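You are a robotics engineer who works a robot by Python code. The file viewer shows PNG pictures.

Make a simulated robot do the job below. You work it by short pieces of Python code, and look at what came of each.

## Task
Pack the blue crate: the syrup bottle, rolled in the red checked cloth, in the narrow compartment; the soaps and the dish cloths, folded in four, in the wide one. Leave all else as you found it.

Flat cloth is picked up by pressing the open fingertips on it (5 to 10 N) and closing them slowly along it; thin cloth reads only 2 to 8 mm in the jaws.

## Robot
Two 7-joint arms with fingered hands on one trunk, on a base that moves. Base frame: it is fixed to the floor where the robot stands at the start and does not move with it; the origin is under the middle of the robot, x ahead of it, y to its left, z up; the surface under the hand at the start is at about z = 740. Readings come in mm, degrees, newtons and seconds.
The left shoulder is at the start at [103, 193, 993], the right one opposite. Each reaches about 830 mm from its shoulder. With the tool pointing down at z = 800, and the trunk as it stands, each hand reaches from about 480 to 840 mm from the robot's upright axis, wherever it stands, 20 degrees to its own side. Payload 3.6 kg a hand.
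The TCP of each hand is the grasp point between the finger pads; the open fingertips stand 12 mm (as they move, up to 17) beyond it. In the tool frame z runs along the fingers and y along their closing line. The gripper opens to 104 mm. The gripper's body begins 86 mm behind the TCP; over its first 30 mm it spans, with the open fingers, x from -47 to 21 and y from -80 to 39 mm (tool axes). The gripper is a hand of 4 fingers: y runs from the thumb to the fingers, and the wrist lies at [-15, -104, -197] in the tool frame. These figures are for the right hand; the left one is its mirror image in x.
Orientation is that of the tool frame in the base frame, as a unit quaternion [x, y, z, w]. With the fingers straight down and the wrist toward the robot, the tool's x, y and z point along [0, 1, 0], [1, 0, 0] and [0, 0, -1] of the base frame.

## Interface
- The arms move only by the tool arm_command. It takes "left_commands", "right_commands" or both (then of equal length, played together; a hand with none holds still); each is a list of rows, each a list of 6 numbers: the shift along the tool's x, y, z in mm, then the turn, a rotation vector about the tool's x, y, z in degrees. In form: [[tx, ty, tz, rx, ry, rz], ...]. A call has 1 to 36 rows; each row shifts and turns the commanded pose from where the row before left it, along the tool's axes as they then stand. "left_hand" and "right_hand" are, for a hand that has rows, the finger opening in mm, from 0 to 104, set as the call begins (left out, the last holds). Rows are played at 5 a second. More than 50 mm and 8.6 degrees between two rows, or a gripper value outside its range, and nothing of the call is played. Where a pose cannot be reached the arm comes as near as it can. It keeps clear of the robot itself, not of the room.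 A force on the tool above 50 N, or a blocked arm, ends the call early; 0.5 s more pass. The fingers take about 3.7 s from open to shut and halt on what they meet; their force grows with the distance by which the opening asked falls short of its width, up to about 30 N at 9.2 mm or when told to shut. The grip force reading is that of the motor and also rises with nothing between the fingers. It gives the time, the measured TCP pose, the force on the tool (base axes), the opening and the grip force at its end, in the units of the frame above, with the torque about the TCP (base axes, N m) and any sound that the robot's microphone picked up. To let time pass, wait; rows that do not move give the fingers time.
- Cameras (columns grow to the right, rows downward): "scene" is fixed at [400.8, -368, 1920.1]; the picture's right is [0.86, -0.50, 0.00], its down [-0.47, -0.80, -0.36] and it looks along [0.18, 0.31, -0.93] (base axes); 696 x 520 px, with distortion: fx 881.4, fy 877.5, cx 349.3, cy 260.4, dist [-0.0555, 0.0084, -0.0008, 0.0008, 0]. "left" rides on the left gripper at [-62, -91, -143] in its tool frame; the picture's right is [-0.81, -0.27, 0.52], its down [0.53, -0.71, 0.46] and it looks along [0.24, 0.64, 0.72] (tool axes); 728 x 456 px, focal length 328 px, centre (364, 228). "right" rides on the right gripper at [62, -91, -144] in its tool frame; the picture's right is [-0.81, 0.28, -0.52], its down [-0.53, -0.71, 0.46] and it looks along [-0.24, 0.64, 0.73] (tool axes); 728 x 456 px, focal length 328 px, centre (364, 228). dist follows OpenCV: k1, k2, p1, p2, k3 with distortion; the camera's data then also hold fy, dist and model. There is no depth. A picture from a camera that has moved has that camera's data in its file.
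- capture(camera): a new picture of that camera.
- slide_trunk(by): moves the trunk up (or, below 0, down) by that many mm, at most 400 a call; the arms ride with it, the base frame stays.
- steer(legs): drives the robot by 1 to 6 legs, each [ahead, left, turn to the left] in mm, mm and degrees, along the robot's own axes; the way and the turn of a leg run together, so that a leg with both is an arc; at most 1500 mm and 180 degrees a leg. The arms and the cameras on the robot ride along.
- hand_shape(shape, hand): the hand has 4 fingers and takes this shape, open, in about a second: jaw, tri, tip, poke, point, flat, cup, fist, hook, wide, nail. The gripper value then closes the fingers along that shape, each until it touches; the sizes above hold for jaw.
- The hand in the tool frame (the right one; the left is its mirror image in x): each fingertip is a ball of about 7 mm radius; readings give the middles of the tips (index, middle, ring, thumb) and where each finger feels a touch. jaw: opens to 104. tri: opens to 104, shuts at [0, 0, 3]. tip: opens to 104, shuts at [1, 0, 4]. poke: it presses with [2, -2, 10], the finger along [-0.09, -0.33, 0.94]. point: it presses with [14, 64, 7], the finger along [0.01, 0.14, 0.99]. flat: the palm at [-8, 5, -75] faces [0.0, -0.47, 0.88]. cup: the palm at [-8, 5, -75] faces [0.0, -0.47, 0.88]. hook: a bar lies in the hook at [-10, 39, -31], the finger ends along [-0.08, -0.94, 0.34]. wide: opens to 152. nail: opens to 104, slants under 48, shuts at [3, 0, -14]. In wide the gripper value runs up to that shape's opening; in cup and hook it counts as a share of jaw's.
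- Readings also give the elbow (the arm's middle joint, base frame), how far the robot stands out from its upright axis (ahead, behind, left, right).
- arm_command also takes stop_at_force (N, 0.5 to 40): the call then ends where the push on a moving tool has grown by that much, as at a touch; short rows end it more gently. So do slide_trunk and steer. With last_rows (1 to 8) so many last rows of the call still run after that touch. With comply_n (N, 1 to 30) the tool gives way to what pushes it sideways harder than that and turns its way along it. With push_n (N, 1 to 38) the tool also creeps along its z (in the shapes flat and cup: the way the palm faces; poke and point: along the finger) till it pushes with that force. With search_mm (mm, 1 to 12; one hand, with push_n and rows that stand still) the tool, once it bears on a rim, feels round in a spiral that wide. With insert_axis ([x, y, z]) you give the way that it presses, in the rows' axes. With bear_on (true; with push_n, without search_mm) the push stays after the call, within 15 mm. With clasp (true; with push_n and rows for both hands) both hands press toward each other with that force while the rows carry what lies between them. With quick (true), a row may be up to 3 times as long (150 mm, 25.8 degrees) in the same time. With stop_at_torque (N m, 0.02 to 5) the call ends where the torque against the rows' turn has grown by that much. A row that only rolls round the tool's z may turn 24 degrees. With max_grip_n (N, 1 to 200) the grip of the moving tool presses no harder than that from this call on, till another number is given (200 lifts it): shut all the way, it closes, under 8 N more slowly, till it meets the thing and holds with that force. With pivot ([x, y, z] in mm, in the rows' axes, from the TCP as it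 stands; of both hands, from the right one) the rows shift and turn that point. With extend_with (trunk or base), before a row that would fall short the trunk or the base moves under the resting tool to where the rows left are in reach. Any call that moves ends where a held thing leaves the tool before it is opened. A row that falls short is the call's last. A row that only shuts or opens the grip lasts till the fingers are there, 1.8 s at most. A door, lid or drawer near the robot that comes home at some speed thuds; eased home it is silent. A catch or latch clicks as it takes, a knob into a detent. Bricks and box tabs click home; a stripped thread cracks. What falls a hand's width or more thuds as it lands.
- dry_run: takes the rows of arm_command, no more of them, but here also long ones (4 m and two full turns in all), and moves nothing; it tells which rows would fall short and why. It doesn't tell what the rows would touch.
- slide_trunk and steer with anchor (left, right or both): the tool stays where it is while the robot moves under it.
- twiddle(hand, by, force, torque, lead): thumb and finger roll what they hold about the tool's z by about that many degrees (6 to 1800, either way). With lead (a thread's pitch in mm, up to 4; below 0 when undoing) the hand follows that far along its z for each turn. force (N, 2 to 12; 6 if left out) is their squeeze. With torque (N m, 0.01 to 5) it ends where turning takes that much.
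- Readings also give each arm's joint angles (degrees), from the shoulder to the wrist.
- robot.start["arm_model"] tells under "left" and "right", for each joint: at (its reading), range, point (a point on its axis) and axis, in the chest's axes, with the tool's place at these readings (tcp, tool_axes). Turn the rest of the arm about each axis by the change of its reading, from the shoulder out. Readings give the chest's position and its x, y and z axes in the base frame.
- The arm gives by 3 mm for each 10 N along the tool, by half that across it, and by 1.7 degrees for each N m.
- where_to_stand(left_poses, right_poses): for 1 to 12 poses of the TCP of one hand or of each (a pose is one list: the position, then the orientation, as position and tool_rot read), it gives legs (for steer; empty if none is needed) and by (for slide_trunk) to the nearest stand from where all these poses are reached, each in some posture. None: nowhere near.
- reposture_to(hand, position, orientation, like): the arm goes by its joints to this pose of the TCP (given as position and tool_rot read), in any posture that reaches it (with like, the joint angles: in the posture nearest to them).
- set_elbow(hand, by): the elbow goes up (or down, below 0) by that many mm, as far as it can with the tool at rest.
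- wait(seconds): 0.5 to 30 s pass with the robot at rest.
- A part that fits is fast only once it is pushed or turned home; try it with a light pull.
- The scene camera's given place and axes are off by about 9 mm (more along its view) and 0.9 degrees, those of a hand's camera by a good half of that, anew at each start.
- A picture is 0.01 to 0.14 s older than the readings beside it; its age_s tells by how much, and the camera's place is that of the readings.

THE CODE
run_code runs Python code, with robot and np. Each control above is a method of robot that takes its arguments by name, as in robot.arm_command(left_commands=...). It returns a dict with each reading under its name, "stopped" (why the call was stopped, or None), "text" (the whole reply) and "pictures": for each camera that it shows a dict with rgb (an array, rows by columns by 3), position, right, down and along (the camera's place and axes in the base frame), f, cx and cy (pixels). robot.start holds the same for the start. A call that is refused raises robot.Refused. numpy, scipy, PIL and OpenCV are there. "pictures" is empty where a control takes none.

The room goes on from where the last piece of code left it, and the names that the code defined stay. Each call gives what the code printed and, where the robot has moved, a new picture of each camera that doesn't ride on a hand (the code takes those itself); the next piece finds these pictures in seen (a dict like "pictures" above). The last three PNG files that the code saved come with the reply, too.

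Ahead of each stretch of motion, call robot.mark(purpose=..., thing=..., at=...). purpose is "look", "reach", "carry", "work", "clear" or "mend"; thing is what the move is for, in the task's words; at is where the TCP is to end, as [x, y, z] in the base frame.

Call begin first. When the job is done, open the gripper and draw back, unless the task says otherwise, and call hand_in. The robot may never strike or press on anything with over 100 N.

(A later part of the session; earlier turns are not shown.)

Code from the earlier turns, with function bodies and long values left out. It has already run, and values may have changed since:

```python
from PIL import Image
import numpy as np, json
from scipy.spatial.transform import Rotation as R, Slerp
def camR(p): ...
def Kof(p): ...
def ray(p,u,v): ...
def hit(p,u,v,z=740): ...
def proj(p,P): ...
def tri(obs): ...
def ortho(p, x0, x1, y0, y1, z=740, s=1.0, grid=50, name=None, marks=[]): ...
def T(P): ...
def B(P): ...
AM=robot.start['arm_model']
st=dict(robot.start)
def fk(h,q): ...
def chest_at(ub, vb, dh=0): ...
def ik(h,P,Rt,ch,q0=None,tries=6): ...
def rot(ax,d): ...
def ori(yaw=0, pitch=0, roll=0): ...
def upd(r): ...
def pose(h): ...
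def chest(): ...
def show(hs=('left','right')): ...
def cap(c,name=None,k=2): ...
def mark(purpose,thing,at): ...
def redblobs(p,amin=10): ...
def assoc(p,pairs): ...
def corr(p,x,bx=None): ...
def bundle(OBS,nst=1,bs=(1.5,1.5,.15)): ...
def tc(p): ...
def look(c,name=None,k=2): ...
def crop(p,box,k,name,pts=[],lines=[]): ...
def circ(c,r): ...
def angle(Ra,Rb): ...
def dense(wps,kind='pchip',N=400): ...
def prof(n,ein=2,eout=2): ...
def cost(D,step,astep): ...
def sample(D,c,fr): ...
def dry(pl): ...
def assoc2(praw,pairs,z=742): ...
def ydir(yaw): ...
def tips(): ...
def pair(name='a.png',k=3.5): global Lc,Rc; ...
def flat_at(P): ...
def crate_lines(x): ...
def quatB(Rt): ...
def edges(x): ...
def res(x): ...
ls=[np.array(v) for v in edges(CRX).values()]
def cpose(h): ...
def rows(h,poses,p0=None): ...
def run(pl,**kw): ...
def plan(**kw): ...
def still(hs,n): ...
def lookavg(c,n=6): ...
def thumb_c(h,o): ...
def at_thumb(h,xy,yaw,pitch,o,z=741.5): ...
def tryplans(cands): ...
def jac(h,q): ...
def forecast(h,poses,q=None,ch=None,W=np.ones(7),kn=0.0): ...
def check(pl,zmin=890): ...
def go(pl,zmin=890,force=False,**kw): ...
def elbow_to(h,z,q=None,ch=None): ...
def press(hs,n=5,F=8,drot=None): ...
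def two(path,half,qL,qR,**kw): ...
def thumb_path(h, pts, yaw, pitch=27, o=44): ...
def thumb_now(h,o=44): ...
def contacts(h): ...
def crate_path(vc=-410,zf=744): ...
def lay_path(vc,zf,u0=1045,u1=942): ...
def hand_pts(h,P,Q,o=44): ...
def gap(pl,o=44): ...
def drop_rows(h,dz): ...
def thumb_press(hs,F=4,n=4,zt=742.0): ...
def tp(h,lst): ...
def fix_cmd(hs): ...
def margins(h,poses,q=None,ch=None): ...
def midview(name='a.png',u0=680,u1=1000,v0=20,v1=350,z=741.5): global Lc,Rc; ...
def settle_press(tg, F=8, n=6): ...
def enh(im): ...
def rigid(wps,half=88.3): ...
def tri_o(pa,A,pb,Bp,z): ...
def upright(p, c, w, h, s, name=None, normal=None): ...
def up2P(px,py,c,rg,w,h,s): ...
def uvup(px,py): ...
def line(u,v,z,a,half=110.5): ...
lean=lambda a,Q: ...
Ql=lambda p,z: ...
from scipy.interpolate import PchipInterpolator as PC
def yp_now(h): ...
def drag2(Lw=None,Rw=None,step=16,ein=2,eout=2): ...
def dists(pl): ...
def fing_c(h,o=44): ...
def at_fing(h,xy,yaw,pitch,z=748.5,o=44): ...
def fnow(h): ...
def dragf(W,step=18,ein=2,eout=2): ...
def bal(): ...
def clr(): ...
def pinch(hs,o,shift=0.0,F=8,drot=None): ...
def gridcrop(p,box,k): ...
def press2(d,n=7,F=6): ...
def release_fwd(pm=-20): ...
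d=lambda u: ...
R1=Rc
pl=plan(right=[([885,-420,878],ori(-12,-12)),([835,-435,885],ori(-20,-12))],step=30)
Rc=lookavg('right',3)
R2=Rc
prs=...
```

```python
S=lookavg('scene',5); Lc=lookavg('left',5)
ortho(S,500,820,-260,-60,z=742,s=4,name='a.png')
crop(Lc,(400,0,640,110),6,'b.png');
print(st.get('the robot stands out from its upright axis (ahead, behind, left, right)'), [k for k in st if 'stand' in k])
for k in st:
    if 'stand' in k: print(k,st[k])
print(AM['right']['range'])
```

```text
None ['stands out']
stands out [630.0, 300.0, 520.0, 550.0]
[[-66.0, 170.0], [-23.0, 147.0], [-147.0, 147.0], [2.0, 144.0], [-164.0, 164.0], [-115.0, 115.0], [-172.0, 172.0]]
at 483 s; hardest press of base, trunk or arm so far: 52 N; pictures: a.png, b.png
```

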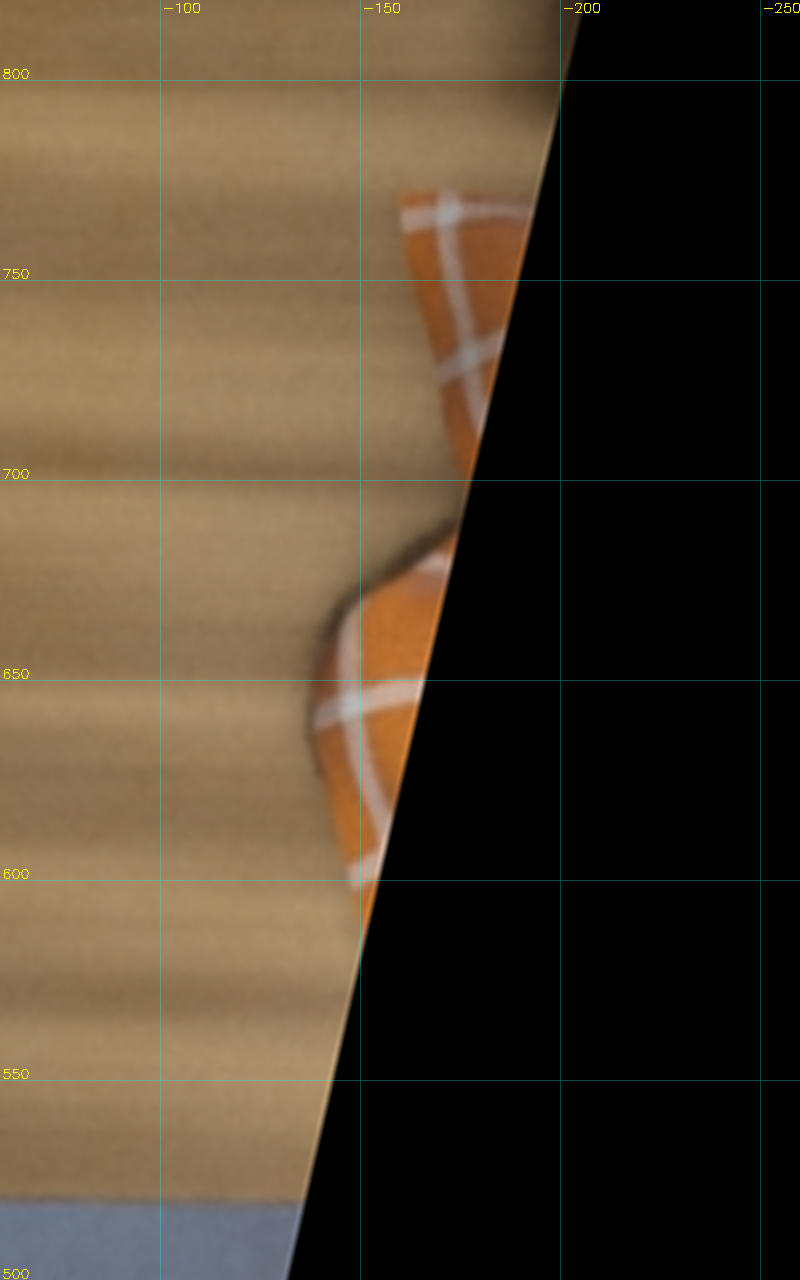

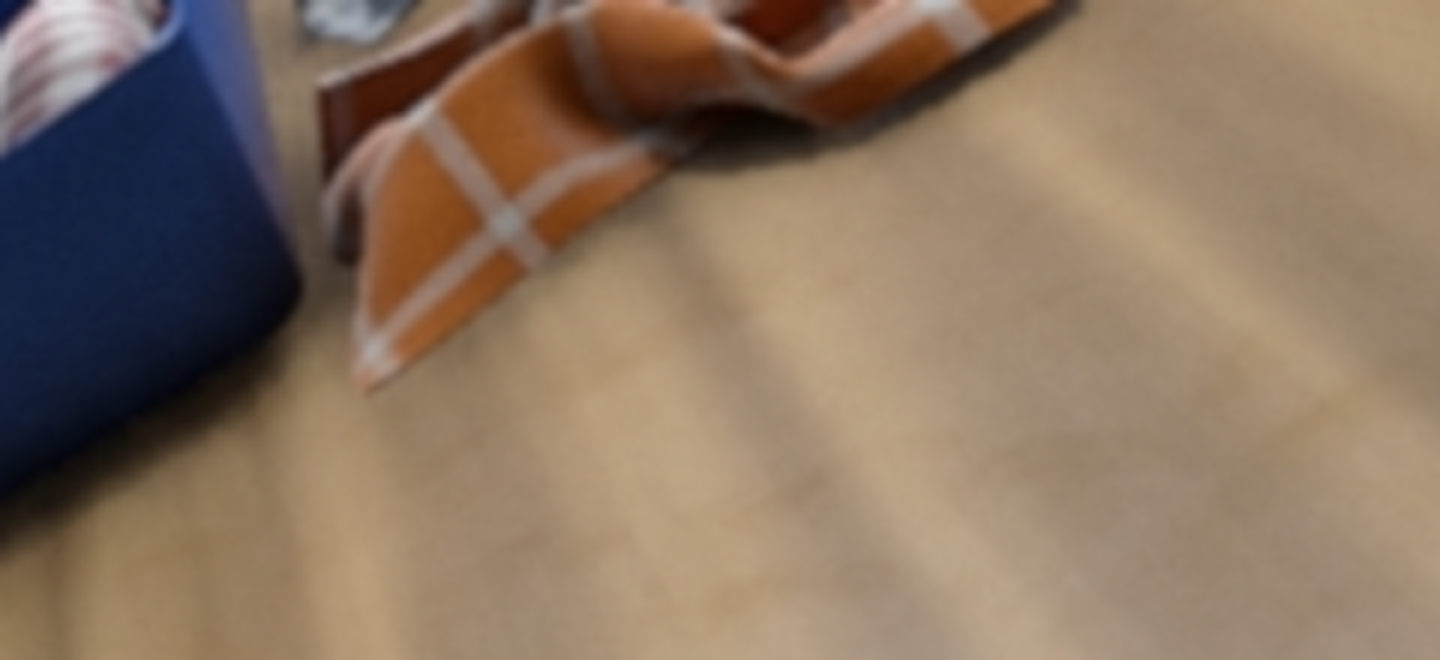

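```python
def at_pt(h,kind,xy,Q,z=None):
    c=thumb_c(h,44) if kind=='t' else fing_c(h)
    z=z or (741.5 if kind=='t' else 748)
    return (np.array([xy[0],xy[1],z])-Q@c,Q)
def test(h,wps,label):
    pl=plan(**{h:wps},step=45,astep=8)[h]
    m=margins(h,pl)
    rw=rows(h,wps); t=robot.dry_run(**{h+'_commands':rw})['text']
    print(label,'|',m[0].min(),m[0].argmin()+1,'elb',m[1],m[2],'|',t.split('\n')[0][:230])
N=(570,-180);F=(752,-182)
for kind,yaw,pit,ln in [('t',-90,27,0),('t',-90,27,15),('t',-110,27,10),('t',-120,27,0),('f',-90,-15,0),('f',-90,-15,12),('f',-60,-15,0),('f',-60,-20,12),('f',-120,-15,10)]:
    Q=lean(ln,ori(yaw,pit)); p=at_pt('left',kind,N,Q)
    test('left',[([700,0,830],ori((yaw-75)/2,(pit+12)/2)),(p[0]+[0,0,40],Q),p],f'L@N {kind} {yaw} {pit} {ln}')
for kind,yaw,pit,ln in [('t',90,27,0),('t',90,27,15),('t',110,27,10),('f',90,-15,12),('f',60,-20,12)]:
    Q=lean(ln,ori(yaw,pit)); p=at_pt('right',kind,N,Q)
    test('right',[([740,-300,880],ori(yaw/2,pit/2)),(p[0]+[0,0,60],Q),p],f'R@N {kind} {yaw} {pit} {ln}')
```

```text
L@N t -90 27 0 | 13.0 4 elb 837 [ 97.  12. -85. 123.  41. -43.  24.] | every row is in reach
L@N t -90 27 15 | 15.0 4 elb 844 [ 99.  14. -84. 116.  60. -36.  20.] | every row is in reach
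L@N t -110 27 10 | 23.0 4 elb 849 [100.  11. -83. 107.  98. -38. -27.] | every row is in reach
L@N t -120 27 0 | 26.0 4 elb 860 [102.   8. -83. 106. 101. -43. -39.] | every row is in reach
L@N f -90 -15 0 | 19.0 2 elb 960 [126.  -4. -92. 112.  77. -70.  28.] | every row is in reach
L@N f -90 -15 12 | 21.0 2 elb 960 [122.  -2. -89. 105.  89. -68.  18.] | every row is in reach
L@N f -60 -15 0 | 15.0 2 elb 960 [126.  -8. -92. 116.  67. -80.  66.] | every row is in reach
L@N f -60 -20 12 | 16.0 2 elb 960 [124.  -7. -90. 105.  84. -77.  54.] | every row is in reach
L@N f -120 -15 10 | 19.0 2 elb 951 [120.  -4. -88.  97.  99. -71. -20.] | every row is in reach
R@N t 90 27 0 | 8.0 4 elb 989 [102.  98. -89. 133. 148. -49. -95.] | every row is in reach
R@N t 90 27 15 | 13.0 5 elb 985 [ 98.  91. -83. 126. 148. -56. -80.] | every row is in reach
R@N t 110 27 10 | 11.0 5 elb 961 [ 93.  83. -75. 120. 147. -72. -89.] | every row is in reach
R@N f 90 -15 12 | 6.0 4 elb 973 [ 99.  83. -65. 137. 107. -79. -37.] | every row is in reach
R@N f 60 -20 12 | -1.0 4 elb 977 [102.  83. -66. 145.  97. -80.   1.] | right hand would fall short: row 3 (row 3: joint 4 at its end (1 is at the shoulder); short by 20.0 mm and 0.0 degrees; the last pose is in reach with the trunk moved by 50.0 mm; with extend_with the robot looks for a place from w
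at 483 s; hardest press of base, trunk or arm so far: 52 N; pictures: scene
```

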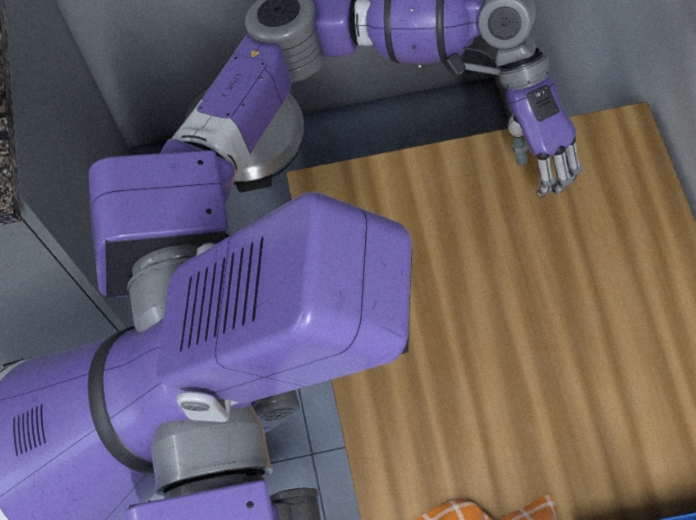

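```python
def crate_d(pts):
    c,s=np.cos(np.radians(-2.9)),np.sin(np.radians(-2.9)); d=np.array(pts)-[777,-222,0]
    a=d[:,0]*c+d[:,1]*s; b=-d[:,0]*s+d[:,1]*c
    da=np.maximum(np.maximum(-a,a-302),0); db=np.maximum(np.maximum(b,-348-b),0); dz=np.maximum(d[:,2]-818,0)
    return float(np.min(np.sqrt(da**2+db**2+dz**2)))
def box_pts(h,P,Q):
    s=1 if h=='right' else -1
    L=[[s*x,y,z] for x in (-47,24) for y,z in [(39,-86),(-40,-86),(-80,-116),(39,-116),(52,-50),(20,-50)]]+[[s*x,y,z] for x in (-36,14) for y,z in [(37,8),(45,-25)]]+[[s*x,y,z] for x in (-18,18) for y,z in [(-52,-40),(-68,-90)]]
    return np.array([P+Q@np.array(p,float) for p in L])
pL=at_pt('left','f',N,ori(-90,-15))
for F in [(742,-181),(750,-180)]:
  for yaw in (50,60,70,80,90):
    for ln in (0,-8):
        pR=at_pt('right','t',F,lean(ln,ori(yaw,27)))
        print(F,yaw,ln,'crate %.0f'%crate_d(box_pts('right',*pR)),'gap',gap({'left':[pL],'right':[pR]}))
```

```text
(742, -181) 50 0 crate 25 gap [38]
(742, -181) 50 -8 crate 26 gap [33]
(742, -181) 60 0 crate 17 gap [61]
(742, -181) 60 -8 crate 28 gap [55]
(742, -181) 70 0 crate 8 gap [84]
(742, -181) 70 -8 crate 19 gap [77]
(742, -181) 80 0 crate 7 gap [107]
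(742, -181) 80 -8 crate 13 gap [99]
(742, -181) 90 0 crate 7 gap [130]
(742, -181) 90 -8 crate 14 gap [120]
(750, -180) 50 0 crate 21 gap [42]
(750, -180) 50 -8 crate 27 gap [35]
(750, -180) 60 0 crate 10 gap [65]
(750, -180) 60 -8 crate 21 gap [57]
(750, -180) 70 0 crate 7 gap [89]
(750, -180) 70 -8 crate 13 gap [80]
(750, -180) 80 0 crate 7 gap [112]
(750, -180) 80 -8 crate 12 gap [103]
(750, -180) 90 0 crate 4 gap [135]
(750, -180) 90 -8 crate 11 gap [124]
at 483 s; hardest press of base, trunk or arm so far: 52 N; pictures: none, as the robot has not moved
```

```python
N=(570,-181);F=(745,-181)
QN=lean(6,ori(-90,-15)); QF=lean(-7,ori(62,27))
pN=at_pt('left','f',N,QN,z=775); pF=at_pt('right','t',F,QF,z=772)
wl=[([740,110,840],lean(2,ori(-82,0))),([610,-100,820],lean(5,ori(-88,-12))),pN]
wr=[([800,-340,905],ori(15,2)),([768,-205,865],lean(-4,ori(50,20))),pF]
pl=plan(left=wl,right=wr,step=40); print(len(pl['left']),gap(pl),[round(crate_d(box_pts('right',*p))) for p in pl['right']])
for h in pl: print(h,margins(h,pl[h]))
print(robot.dry_run(**{h+'_commands':rows(h,v) for h,v in pl.items()})['text'][:300])
DW=[((552,-130),(758,-130),6,-90,66,-5),((556,-40),(768,-40),10,-88,66,0),((640,65),(852,65),6,-80,62,0),((715,140),(927,140),0,-75,56,0),((722,230),(934,230),0,-70,50,0)]
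dl=[at_pt('left','f',a,lean(ln,ori(yl,-15))) for a,b,ln,yl,yr,lr in DW]; dr=[at_pt('right','t',b,lean(lr,ori(yr,27))) for a,b,ln,yl,yr,lr in DW]
p2=plan(left=dl,right=dr,step=40,start={h:pl[h][-1] for h in pl}); print(gap(p2))
for h in pl:
    Fq=forecast(h,pl[h]+p2[h])
    for f in Fq[len(pl[h])-1::2]: print(h,f[0].round(),f[1].round())
print(robot.dry_run(left_commands=rows('left',pl['left'][::3]+[pN]+dl),right_commands=rows('right',pl['right'][::3]+[pF]+dr))['text'][:400])
```

```text
15 [582, 556, 516, 478, 437, 393, 337, 281, 229, 182, 146, 124, 87, 64, 55] [55, 60, 68, 73, 77, 80, 81, 79, 75, 70, 63, 61, 46, 36, 36]
left (array([ 42.,  20.,  60.,  23.,  45.,  43., 119.]), 960, array([126.,  -3., -87., 109.,  86., -71.,  23.]), array([686., 174., 986.]))
right (array([ 50.,  58.,  80.,  21.,  27.,  25., 102.]), 971, array([ 92.,  85., -67., 121., 137., -26., -70.]), array([ 423., -473.,  971.]))
every row is in reach
left fingertips at the last pose, as now bent (base frame): [[484.0, -337.0, 776.0], [500.0, -342.0, 774.0], [516.0, -349.0, 776.0], [508.0, -285.0, 792.0]]
right fingertips at the last pose, as now bent (base frame): [[691.0, -351.0, 810.0], [702.0, -363.0, 812.0], [712.0, -37
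[61, 73, 85, 88, 90, 91, 89, 87, 85, 84, 82, 79, 74, 70, 68]
left [126.  -3. -87. 109.  86. -71.  23.] [686. 174. 986.]
left [125.   1. -90. 116.  83. -69.  27.] [688. 197. 976.]
left [123.  15. -91. 128.  83. -68.  26.] [684. 272. 969.]
left [123.  31. -90. 135.  87. -68.  20.] [658. 354. 969.]
left [124.  43. -90. 134.  89. -68.  10.] [623. 412. 976.]
left [124.  52. -89. 128.  90. -69.  -1.] [592. 447. 980.]
left [124.  61. -88. 124.  91. -68. -11.] [554. 478. 982.]
left [124.  71. -88. 123.  95. -68. -20.] [508. 505. 985.]
right [ 92.  85. -67. 121. 137. -26. -70.] [ 423. -473.  971.]
right [ 93.  78. -69. 119. 131. -26. -66.] [ 452. -465.  950.]
right [103.  66. -80. 118. 109. -23. -40.] [ 512. -439.  934.]
right [111.  53. -87. 115.  85. -20. -10.] [ 572. -399.  932.]
right [112.  40. -86. 103.  78. -22.  -2.] [ 620. -345.  923.]
right [113.  27. -86.  87.  78. -22.  -1.] [ 654. -284.  920.]
right [114.  14. -86.  71.  71. -22.   6.] [ 674. -212.  920.]
right [113.   2. -84.  62.  56. -25.  20.] [ 676. -149.  915.]
every row is in reach
left fingertips at the last pose, as now bent (base frame): [[749.0, 8.0, 748.0], [766.0, 9.0, 748.0], [783.0, 8.0, 752.0], [752.0, 65.0, 764.0]]
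right fingertips at the last pose, as now bent (base frame): [[1004.0, -24.0, 773.0], [1013.0, -38.0, 773.0], [1020.0, -52.0, 777.0], [962.0, -58.0, 748.0]]
at 483 s; hardest press of base, trunk or arm so far: 52 N; pictures: scene
```

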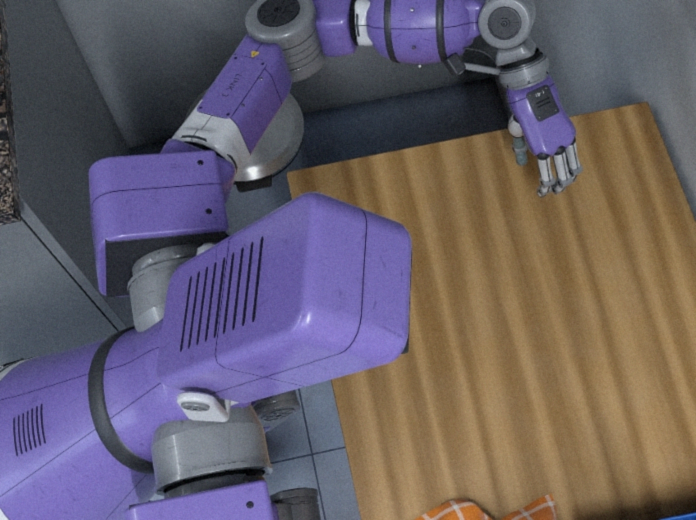

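```python
QN=lean(4,ori(-90,-15)); QF=lean(-7,ori(66,27))
pN=at_pt('left','f',(570,-165),QN,z=790); pF=at_pt('right','t',(747,-172),QF,z=785)
wl=[([740,110,840],lean(2,ori(-82,0))),([610,-90,830],lean(4,ori(-88,-12))),pN]
wr=[([800,-340,905],ori(18,2)),([770,-200,870],lean(-4,ori(54,20))),pF]
pl=plan(left=wl,right=wr,step=40); print(len(pl['left']),gap(pl))
mark('reach','orange dish cloth',pl['right'][-1][0])
go(pl,zmin=860,lh=44,rh=44)
Lc=lookavg('left',3);Rc=lookavg('right',3)
Image.fromarray(np.hstack([Lc['rgb'],Rc['rgb']])).save('c.png')
mk=[fnow('left'),thumb_now('right')]
Image.fromarray(np.hstack([ortho(Lc,480,820,-420,-100,z=742,s=2.5,marks=mk),ortho(Rc,480,820,-420,-100,z=742,s=2.5,marks=mk)])).save('a.png')
```

```text
16 [584, 561, 527, 493, 458, 420, 370, 319, 268, 220, 178, 146, 127, 100, 80, 73]
>> left joints allow a turn about the tool's z of: [90.0, -60.0] | right joints allow a turn about the tool's z of: [10.0, -170.0] | hardest press of base, trunk or arm so far: 52 N | stops so far: 1
t 486.8 stopped None base [269.6, -51.3, -17.0] chest [ 359.    28.2 1007. ]
  left [ 567.5 -138.   801.2] z [ -7.  26. -96.] y [ -2. -97. -26.] F [-0.  -0.3  0.7] open 43.3 grip 0.1 q [128.8  -0.7 -86.2 112.9  86.3 -71.7  25.5] elb [ 687.6  186.2 1000. ]
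  right [ 757.4 -150.8  813.2] z [ 29.  40. -87.] y [32. 81. 49.] F [0.2 0.2 0.1] open 43.5 grip 0.1 q [ 88.6  82.  -59.  120.1 131.9 -31.4 -63.8] elb [ 433.6 -470.8  963. ]
   forecast left [128.9  -0.5 -86.1 112.8  86.6 -71.6  25.2] [687.4 187.2 999.9]
   forecast right [ 91.8  82.4 -63.1 119.8 134.9 -30.9 -67.2] [ 433.9 -470.7  965.1]
at 487 s; hardest press of base, trunk or arm so far: 52 N; pictures: scene, c.png, a.png
```

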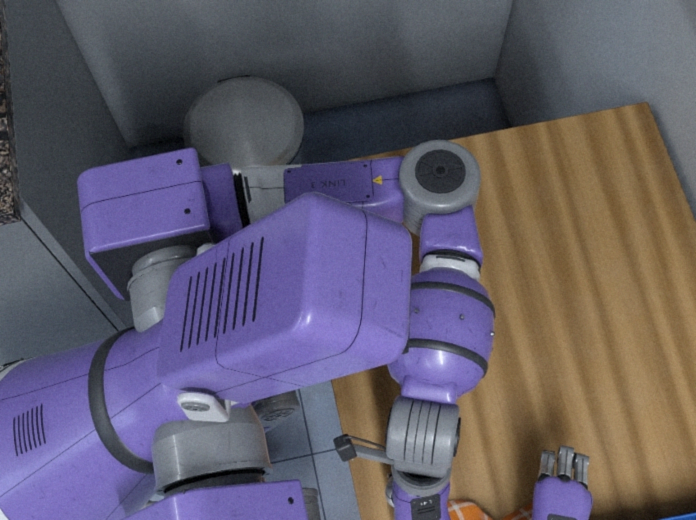

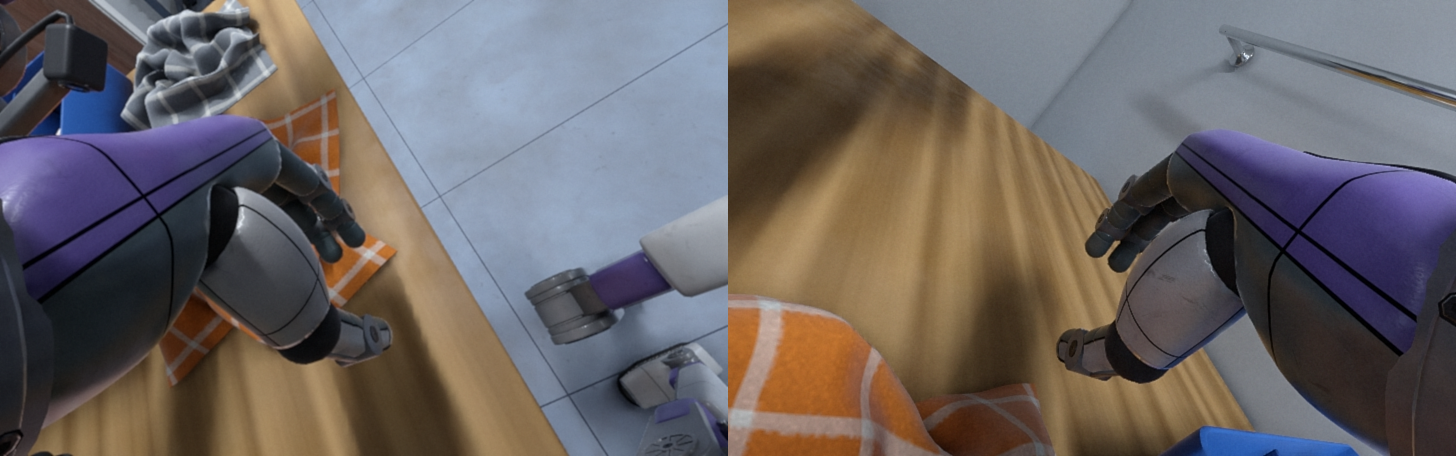

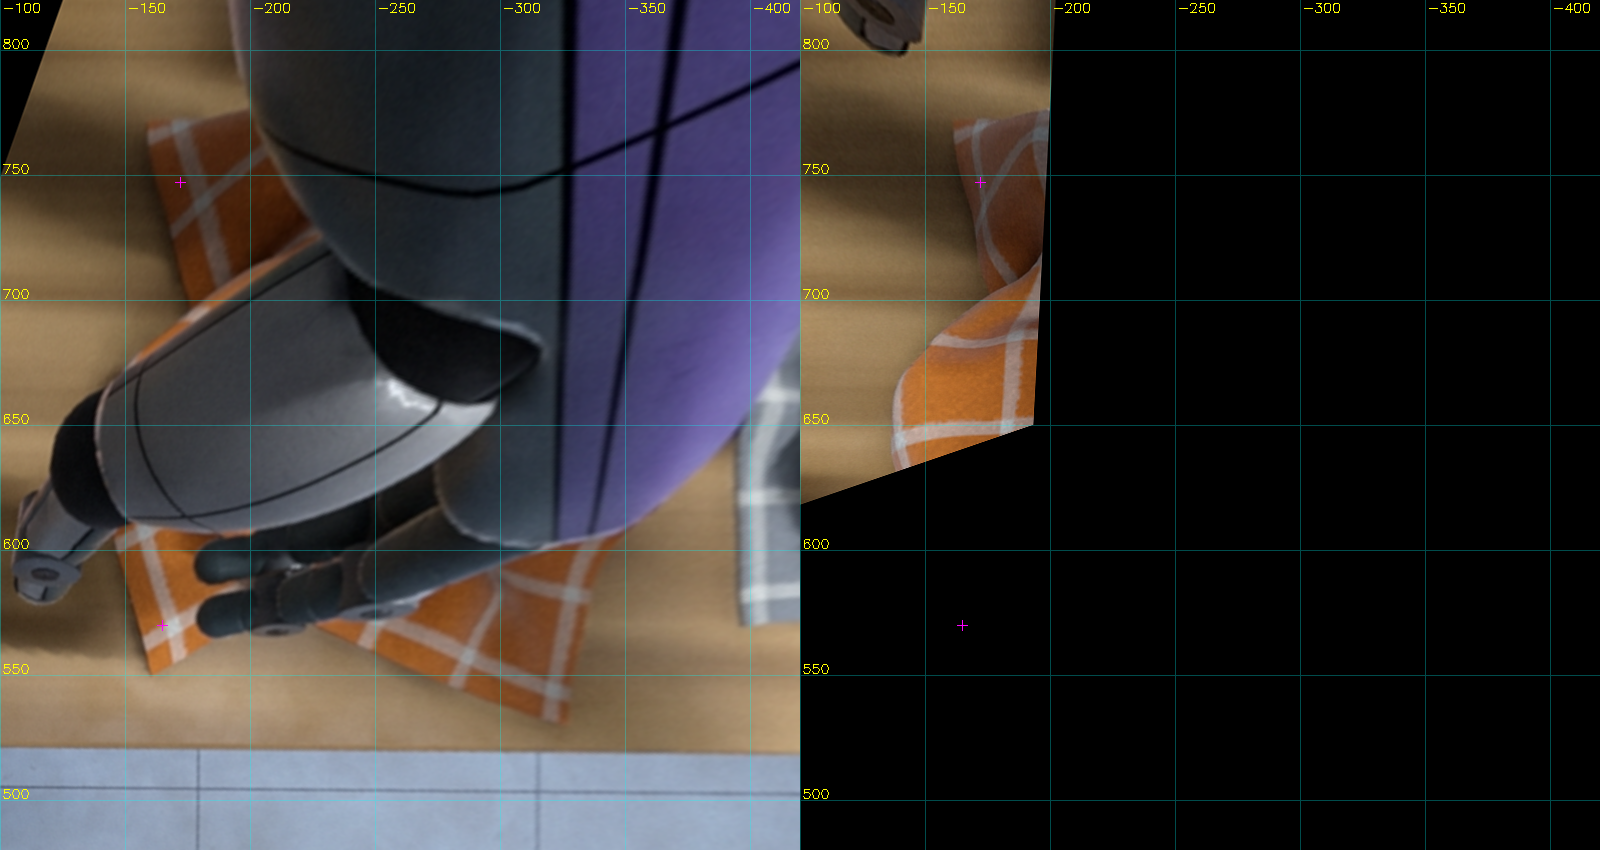

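```python
QN=lean(1,ori(-87,-15)); QF=lean(-7,ori(68,27))
pN=at_pt('left','f',(583,-175),QN,z=752); pF=at_pt('right','t',(750,-181),QF,z=746)
pl=plan(left=[(pN[0]+[0,0,14],QN),pN],right=[(pF[0]+[0,1,14],QF),pF],step=16); print(len(pl['left']),gap(pl),[round(crate_d(box_pts('right',*p))) for p in pl['right']])
go(pl,zmin=860)
press2({'left':[0,0,0],'right':[0,0,0]},n=5,F=6)
fix_cmd(['left','right']); print(fnow('left'),thumb_now('right'))
Lc=lookavg('left',3);Rc=lookavg('right',3)
Image.fromarray(np.hstack([Lc['rgb'],Rc['rgb']])).save('c.png')
```

```text
5 [74, 74, 75, 76, 76] [30, 28, 27, 21, 17]
>> left joints allow a turn about the tool's z of: [90.0, -60.0] | right joints allow a turn about the tool's z of: [20.0, -160.0] | hardest press of base, trunk or arm so far: 52 N | stops so far: 1
t 488.1 stopped None base [269.6, -51.3, -17.0] chest [ 359.4   28.1 1005.9]
  left [ 579.1 -148.3  763.6] z [ -3.  25. -97.] y [  5. -97. -26.] F [-0.1 -0.4  0.5] open 43.3 grip 0.1 q [126.5  -2.1 -91.1 111.6  78.3 -69.6  29.1] elb [685.8 178.3 983. ]
  right [ 759.2 -160.   774.1] z [ 28.  42. -87.] y [29. 83. 49.] F [0.1 0.3 0.2] open 43.5 grip 0.1 q [ 87.3  80.6 -63.9 115.4 139.8 -32.  -77.6] elb [ 439.  -468.1  953. ]
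   forecast left [126.7  -2.2 -91.5 111.5  78.5 -69.3  29.1] [686.1 177.7 985.8]
   forecast right [ 82.8  79.9 -59.3 114.9 139.2 -32.8 -78.1] [ 438.3 -467.6  948.5]
t 490.0 stopped None base [269.6, -51.3, -17.0] chest [ 359.    28.3 1006. ]
  left [ 578.7 -147.2  759.6] z [ -3.  24. -97.] y [  5. -97. -25.] F [ 0.4 -1.1  7. ] open 43.5 grip 0.0 q [125.8  -1.6 -91.5 112.2  77.2 -69.   29.4] elb [687.2 180.8 979. ]
  right [ 761.8 -155.3  766.2] z [ 27.  41. -87.] y [28. 83. 48.] F [-0.5 -0.4  4.7] open 44.3 grip 0.1 q [ 87.   79.1 -64.2 114.7 138.1 -31.6 -77.1] elb [ 443.8 -466.6  947. ]
[[-5.7, 27.9, 3.4], [10.9, 29.1, 3.0], [28.2, 29.5, -0.1], [-0.2, -30.5, 3.3]] [[6.6, 29.0, 4.1], [-11.7, 29.2, 4.1], [-27.1, 29.3, 0.0], [-0.4, -29.6, 2.9]]
left centre of push along y: 18.5 Fz -7.1 None 43.5
right centre of push along y: -48.0 Fz -4.4 None 44.3
[ 582.5 -174.1  746.2] [ 752.4 -177.1  739.7]
at 490 s; hardest press of base, trunk or arm so far: 52 N; pictures: scene, c.png
```

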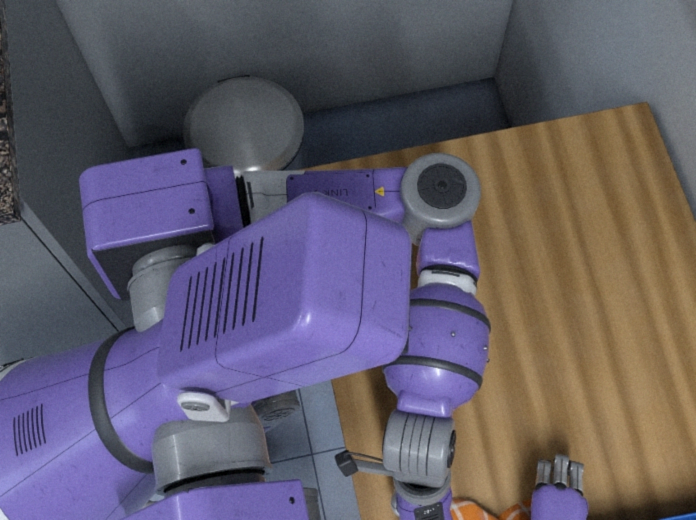

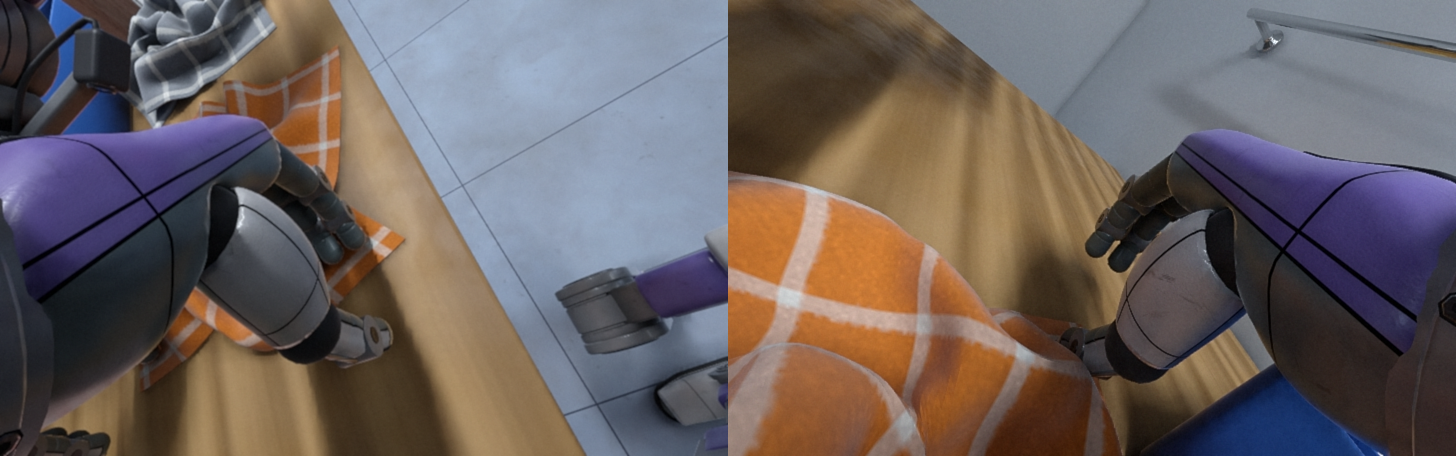

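```python
def dragg(W,step=13,ein=2,eout=2):
    # W[h]=(kind,[(u,v,Q),...]); common timing
    from scipy.spatial.transform import Slerp
    XY={};RR={};Z={}
    for h,(k,w) in W.items():
        P,Q=cpose(h); t=P+Q@(thumb_c(h,44) if k=='t' else fing_c(h)); Z[h]=t[2]
        XY[h]=np.array([t[:2]]+[x[:2] for x in w],float); RR[h]=R.from_matrix([Q]+[x[2] for x in w])
    seg=np.max([np.maximum(np.linalg.norm(np.diff(XY[h],axis=0),axis=1)/step,np.degrees((RR[h][:-1].inv()*RR[h][1:]).magnitude())/5) for h in W],0)
    s=np.r_[0,np.cumsum(seg)]; n=1
    while prof(n,ein,eout)[1]<s[-1]: n+=1
    fr=np.minimum(np.array(prof(n,ein,eout)[0])*s[-1],s[-1])
    return {h:[at_pt(h,W[h][0],xy,Q,z=Z[h]) for xy,Q in zip(PC(s,XY[h])(fr),Slerp(s,RR[h])(fr).as_matrix())] for h in W}
def cpt(h,k,p): return p[0]+p[1]@(thumb_c(h,44) if k=='t' else fing_c(h))
pl=dragg({'left':('f',[(558,-125,lean(4,ori(-90,-15))),(560,-20,lean(8,ori(-88,-15)))]),'right':('t',[(760,-125,lean(-5,ori(68,27))),(767,-20,lean(0,ori(68,27)))])})
print(len(pl['left']),gap(pl),[round(np.linalg.norm(cpt('left','f',a)-cpt('right','t',b))) for a,b in zip(pl['left'],pl['right'])])
mark('work','orange dish cloth',pl['right'][-1][0])
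go(pl,zmin=860,push_n=7)
S=lookavg('scene',2);Lc=lookavg('left',3);Rc=lookavg('right',3)
Image.fromarray(np.hstack([Lc['rgb'],Rc['rgb']])).save('c.png')
fix_cmd(['left','right']); mk=[fnow('left'),thumb_now('right')]; print(mk)
Image.fromarray(np.hstack([ortho(Lc,480,850,-320,50,z=742,s=2,marks=mk),ortho(S,480,850,-320,50,z=742,s=2,marks=mk)])).save('a.png')
```

```text
15 [75, 77, 81, 85, 87, 88, 89, 89, 90, 91, 92, 92, 93, 93, 93] [174, 180, 189, 196, 201, 203, 204, 205, 206, 206, 207, 207, 207, 207, 207]
>> left_touch: [-, [15.7, 26.8, 11.3], -, -] | right_touch: [-, -, -, [4.2, -33.2, 11.9]] | left joints allow a turn about the tool's z of: [120.0, -30.0] | right joints allow a turn about the tool's z of: [0.0, 0.0] | hardest press of base, trunk or arm so far: 52 N | stops so far: 1
t 493.6 stopped None base [269.6, -51.3, -17.0] chest [ 359.2   28.  1006. ]
  left [558.4   7.4 760.4] z [-14.  27. -95.] y [ -1. -96. -27.] F [-0.4 -1.3  2.5] open 44.6 grip 0.0 q [122.7  27.6 -89.3 135.8  85.  -69.7  21.6] elb [665.5 337.3 966. ]
  right [778.1  -0.3 765.6] z [ 17.  42. -89.] y [33. 83. 45.] F [-0.2  0.1  0.9] open 44.5 grip 0.2 q [103.5  56.1 -79.1 116.9  92.  -24.8 -20.7] elb [ 554.7 -408.7  916. ]
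   forecast left [123.8  28.1 -91.  136.1  84.6 -67.6  22. ] [664.7 340.1 970.7]
   forecast right [107.2  56.  -84.  116.6  93.  -22.2 -20.7] [ 558.5 -408.   925.3]
[array([559.9, -19.6, 747.4]), array([765.8, -22. , 740.2])]
at 494 s; hardest press of base, trunk or arm so far: 52 N; pictures: scene, c.png, a.png
```

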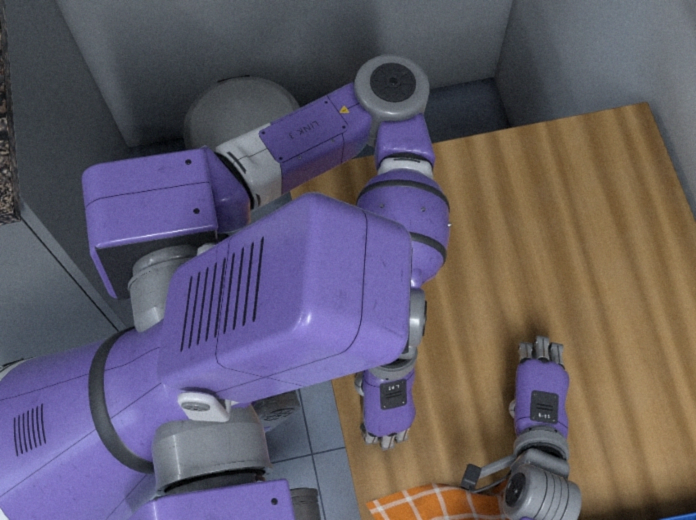

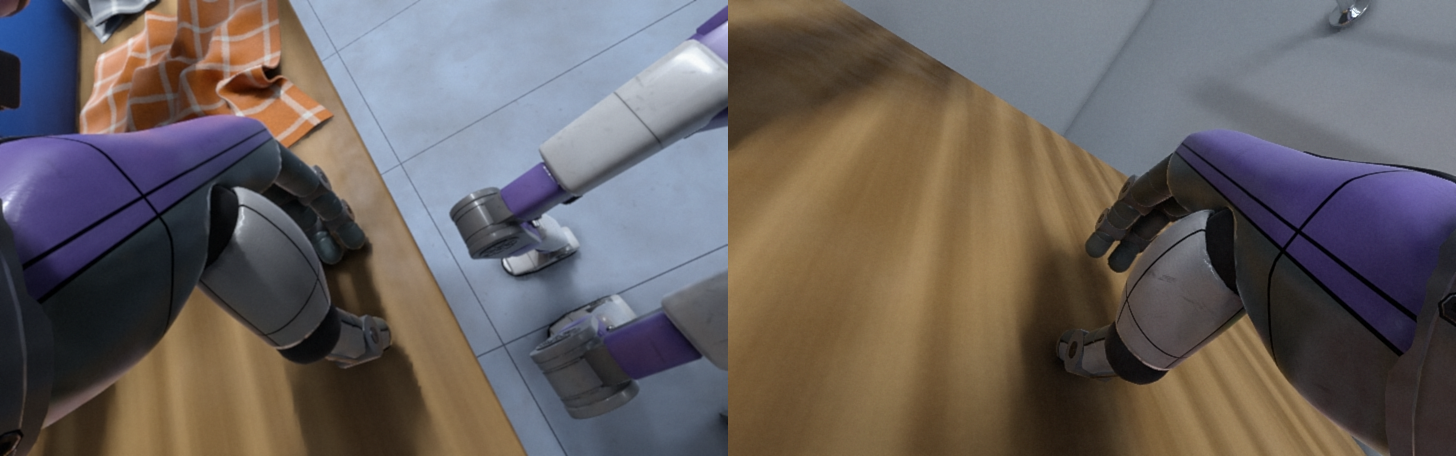

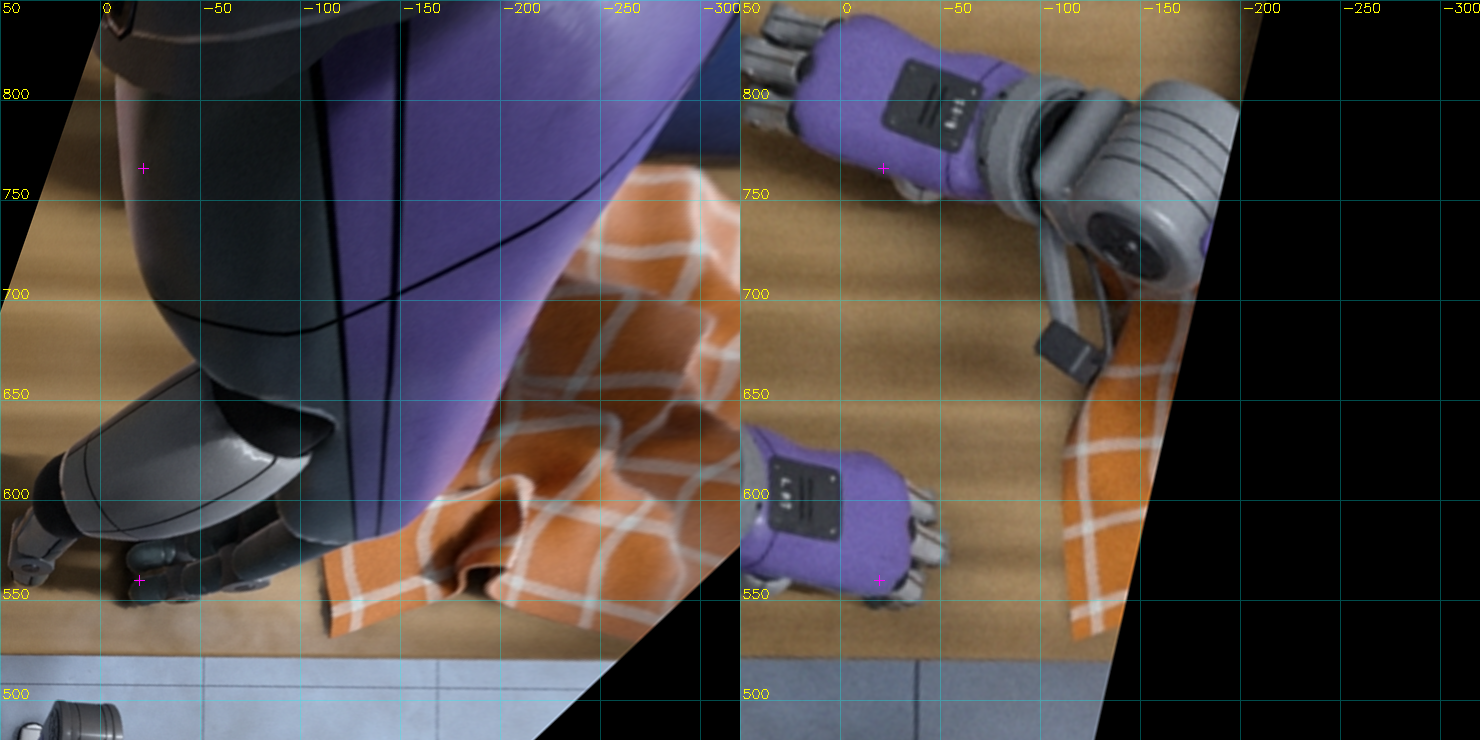

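```python
PL,QL=cpose('left');PR,QR=cpose('right')
wl=[(PL+[0,-5,22],QL),([566,-85,800],ori(-90,-6)),([566,-128,790],ori(-90,0))]
wr=[(PR+[0,-5,25],QR),([765,-90,815],ori(80,12)),([757,-135,810],ori(90,0))]
pl=plan(left=wl,right=wr,step=30); print(len(pl['left']),gap(pl),[round(crate_d(box_pts('right',*p))) for p in pl['right']])
print(check(pl,860))
mark('mend','orange dish cloth',pl['right'][-1][0])
go(pl,zmin=860,lh=24,rh=24)
S=lookavg('scene',2);Lc=lookavg('left',3);Rc=lookavg('right',3)
Image.fromarray(np.hstack([Lc['rgb'],Rc['rgb']])).save('c.png')
mk=contacts('left')+contacts('right')
Image.fromarray(np.hstack([ortho(Lc,490,830,-260,-50,z=742,s=2.5,marks=mk),ortho(Rc,490,830,-260,-50,z=742,s=2.5,marks=mk),ortho(S,490,830,-260,-50,z=742,s=2.5,marks=mk)])).save('a.png')
```

```text
8 [94, 95, 105, 117, 127, 133, 136, 138] [92, 93, 88, 90, 74, 58, 51, 47]
{'left': (array([122.4,  10.1, -87. , 127.4,  68.5, -62.5,  31.1]), array([687. , 244.7, 963.5]), array([581. , -23.6, 987.2])), 'right': (array([117.8,  60.1, -74.1, 106.7, 113.4, -71.8, -47.1]), array([ 550.8, -422. ,  968.8]), array([ 772.1, -239.5, 1007.3]))}
>> left joints allow a turn about the tool's z of: [130.0, -60.0] | right joints allow a turn about the tool's z of: [190.0, -150.0] | hardest press of base, trunk or arm so far: 52 N | stops so far: 1
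t 495.7 stopped None base [269.6, -51.3, -17.0] chest [ 358.9   28.3 1007.7]
  left [ 566.9 -128.   789.4] z [  -0.    0. -100.] y [   1. -100.   -0.] F [-0.   0.1 -0.1] open 21.7 grip 0.0 q [121.9  10.  -87.  127.   68.3 -62.8  31. ] elb [686.5 244.4 963. ]
  right [ 756.8 -134.2  809.1] z [  -0.    1. -100.] y [  0. 100.   1.] F [-0.6  0.1 -0.1] open 21.3 grip 0.1 q [116.6  60.1 -73.3 106.6 113.3 -71.6 -47.5] elb [ 549.2 -421.9  967. ]
   forecast left [122.4  10.1 -87.  127.4  68.5 -62.5  31.1] [687.  244.7 963.5]
   forecast right [117.8  60.1 -74.1 106.7 113.4 -71.8 -47.1] [ 550.8 -422.   968.8]
at 496 s; hardest press of base, trunk or arm so far: 52 N; pictures: scene, c.png, a.png
```

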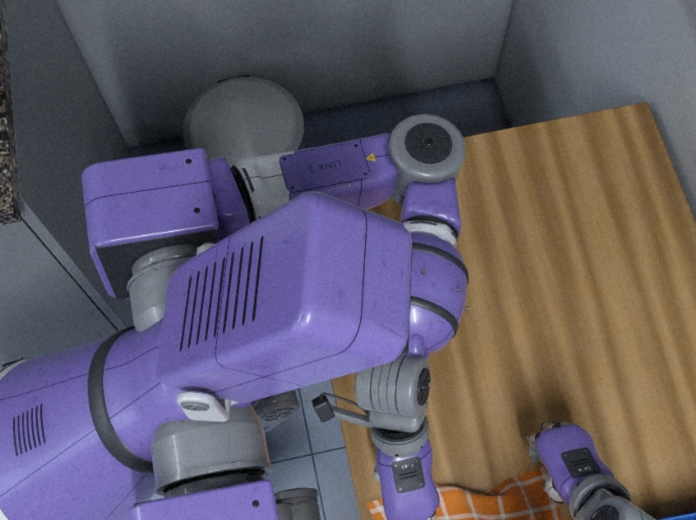

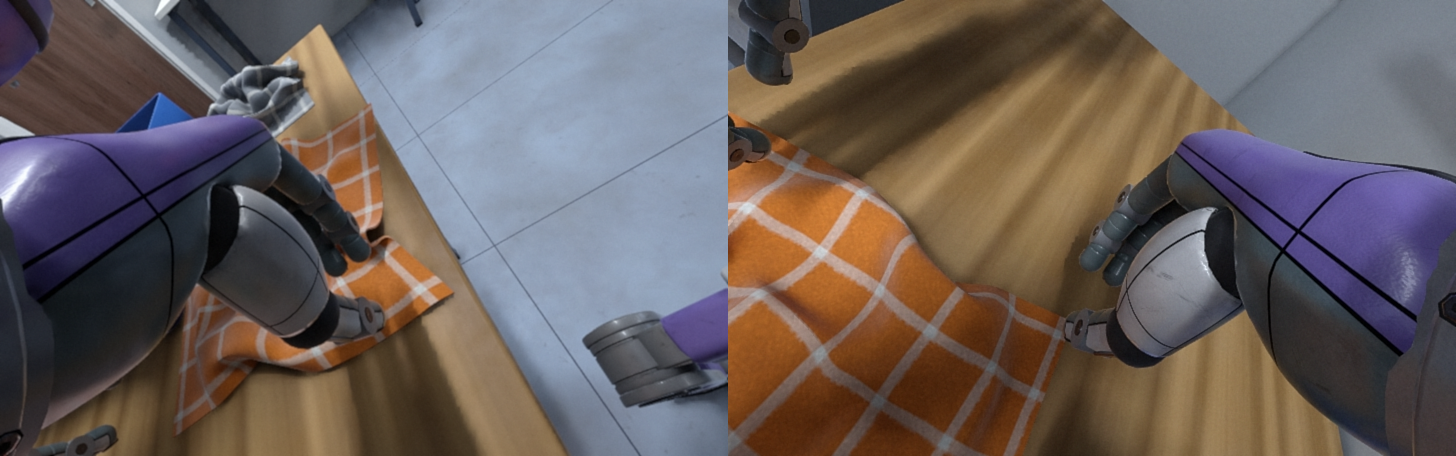

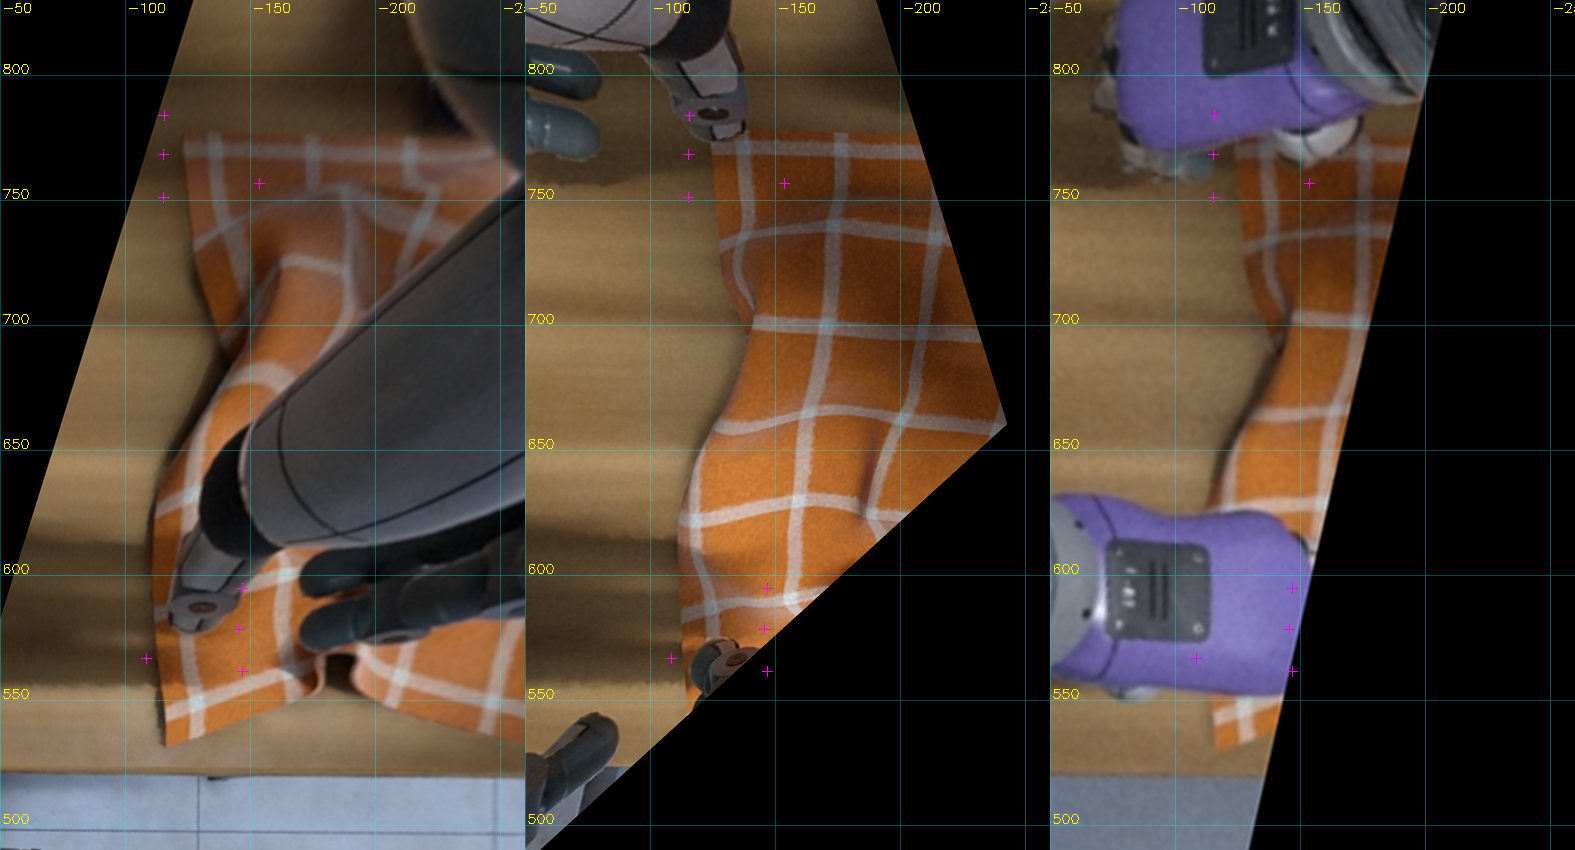

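```python
pl=plan(left=[([564,-137,772],ori(-90,0.2)),([563,-138,760],ori(-90,0.2))],right=[([749,-148,776],ori(90,0)),([748,-149,760],ori(90,0))],step=18)
print(len(pl['left']),gap(pl),[round(crate_d(box_pts('right',*p))) for p in pl['right']])
mark('reach','orange dish cloth',pl['right'][-1][0])
go(pl,zmin=860)
press2({'left':[0,0,0],'right':[0,0,0]},n=6,F=6)
Lc=lookavg('left',2);Rc=lookavg('right',2)
mk=contacts('left')+contacts('right')
Image.fromarray(np.hstack([ortho(Lc,490,830,-260,-50,z=742,s=2.5,marks=mk),ortho(Rc,490,830,-260,-50,z=742,s=2.5,marks=mk)])).save('a.png')
```

```text
5 [136, 133, 130, 128, 127] [42, 32, 24, 24, 24]
>> left joints allow a turn about the tool's z of: [130.0, -90.0] | right joints allow a turn about the tool's z of: [180.0, -150.0] | hardest press of base, trunk or arm so far: 52 N | stops so far: 1
t 497.2 stopped None base [269.6, -51.3, -17.0] chest [ 358.9   28.1 1007.8]
  left [ 563.6 -137.1  759.7] z [  -0.    0. -100.] y [   1. -100.   -0.] F [-0.   0.1 -0.2] open 21.7 grip 0.1 q [118.4   8.4 -90.6 125.5  62.8 -61.6  31.5] elb [684.1 235.3 942. ]
  right [ 748.  -148.8  759.3] z [  -0.    1. -100.] y [  0. 100.   1.] F [-0.6 -0.1 -0.1] open 21.3 grip 0.1 q [109.9  62.9 -74.3 107.5 110.9 -67.1 -52.4] elb [ 533.3 -430.9  951. ]
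   forecast left [118.5   8.5 -90.8 125.6  62.5 -61.1  31.5] [684.2 236.  942.4]
   forecast right [111.1  62.9 -75.5 107.7 110.8 -66.9 -52.1] [ 533.9 -430.3  953.4]
t 498.9 stopped None base [269.6, -51.3, -17.0] chest [ 358.4   28.3 1007.8]
  left [ 564.5 -138.4  752.3] z [   0.   -0. -100.] y [   1. -100.    0.] F [0.  0.6 5.3] open 25.8 grip 0.0 q [117.3   8.6 -91.4 125.2  61.1 -60.9  31.2] elb [682.6 236.9 936. ]
  right [ 747.8 -147.6  752.4] z [   0.    1. -100.] y [  0. 100.   1.] F [-1.4 -0.3  5.3] open 25.6 grip 0.1 q [109.   62.8 -74.4 107.5 110.3 -66.1 -52.8] elb [ 533. -430.  948.]
[[-6.0, 18.0, 2.4], [10.4, 18.2, 4.0], [27.5, 19.0, 0.3], [0.2, -19.4, 1.9]] [[5.7, 17.6, 4.6], [-11.5, 18.9, 4.5], [-26.9, 18.6, -0.2], [-0.3, -20.5, 2.3]]
left centre of push along y: 19.7 Fz -5.3 None 25.8
right centre of push along y: 9.3 Fz -5.3 None 25.6
at 499 s; hardest press of base, trunk or arm so far: 52 N; pictures: scene, a.png
```

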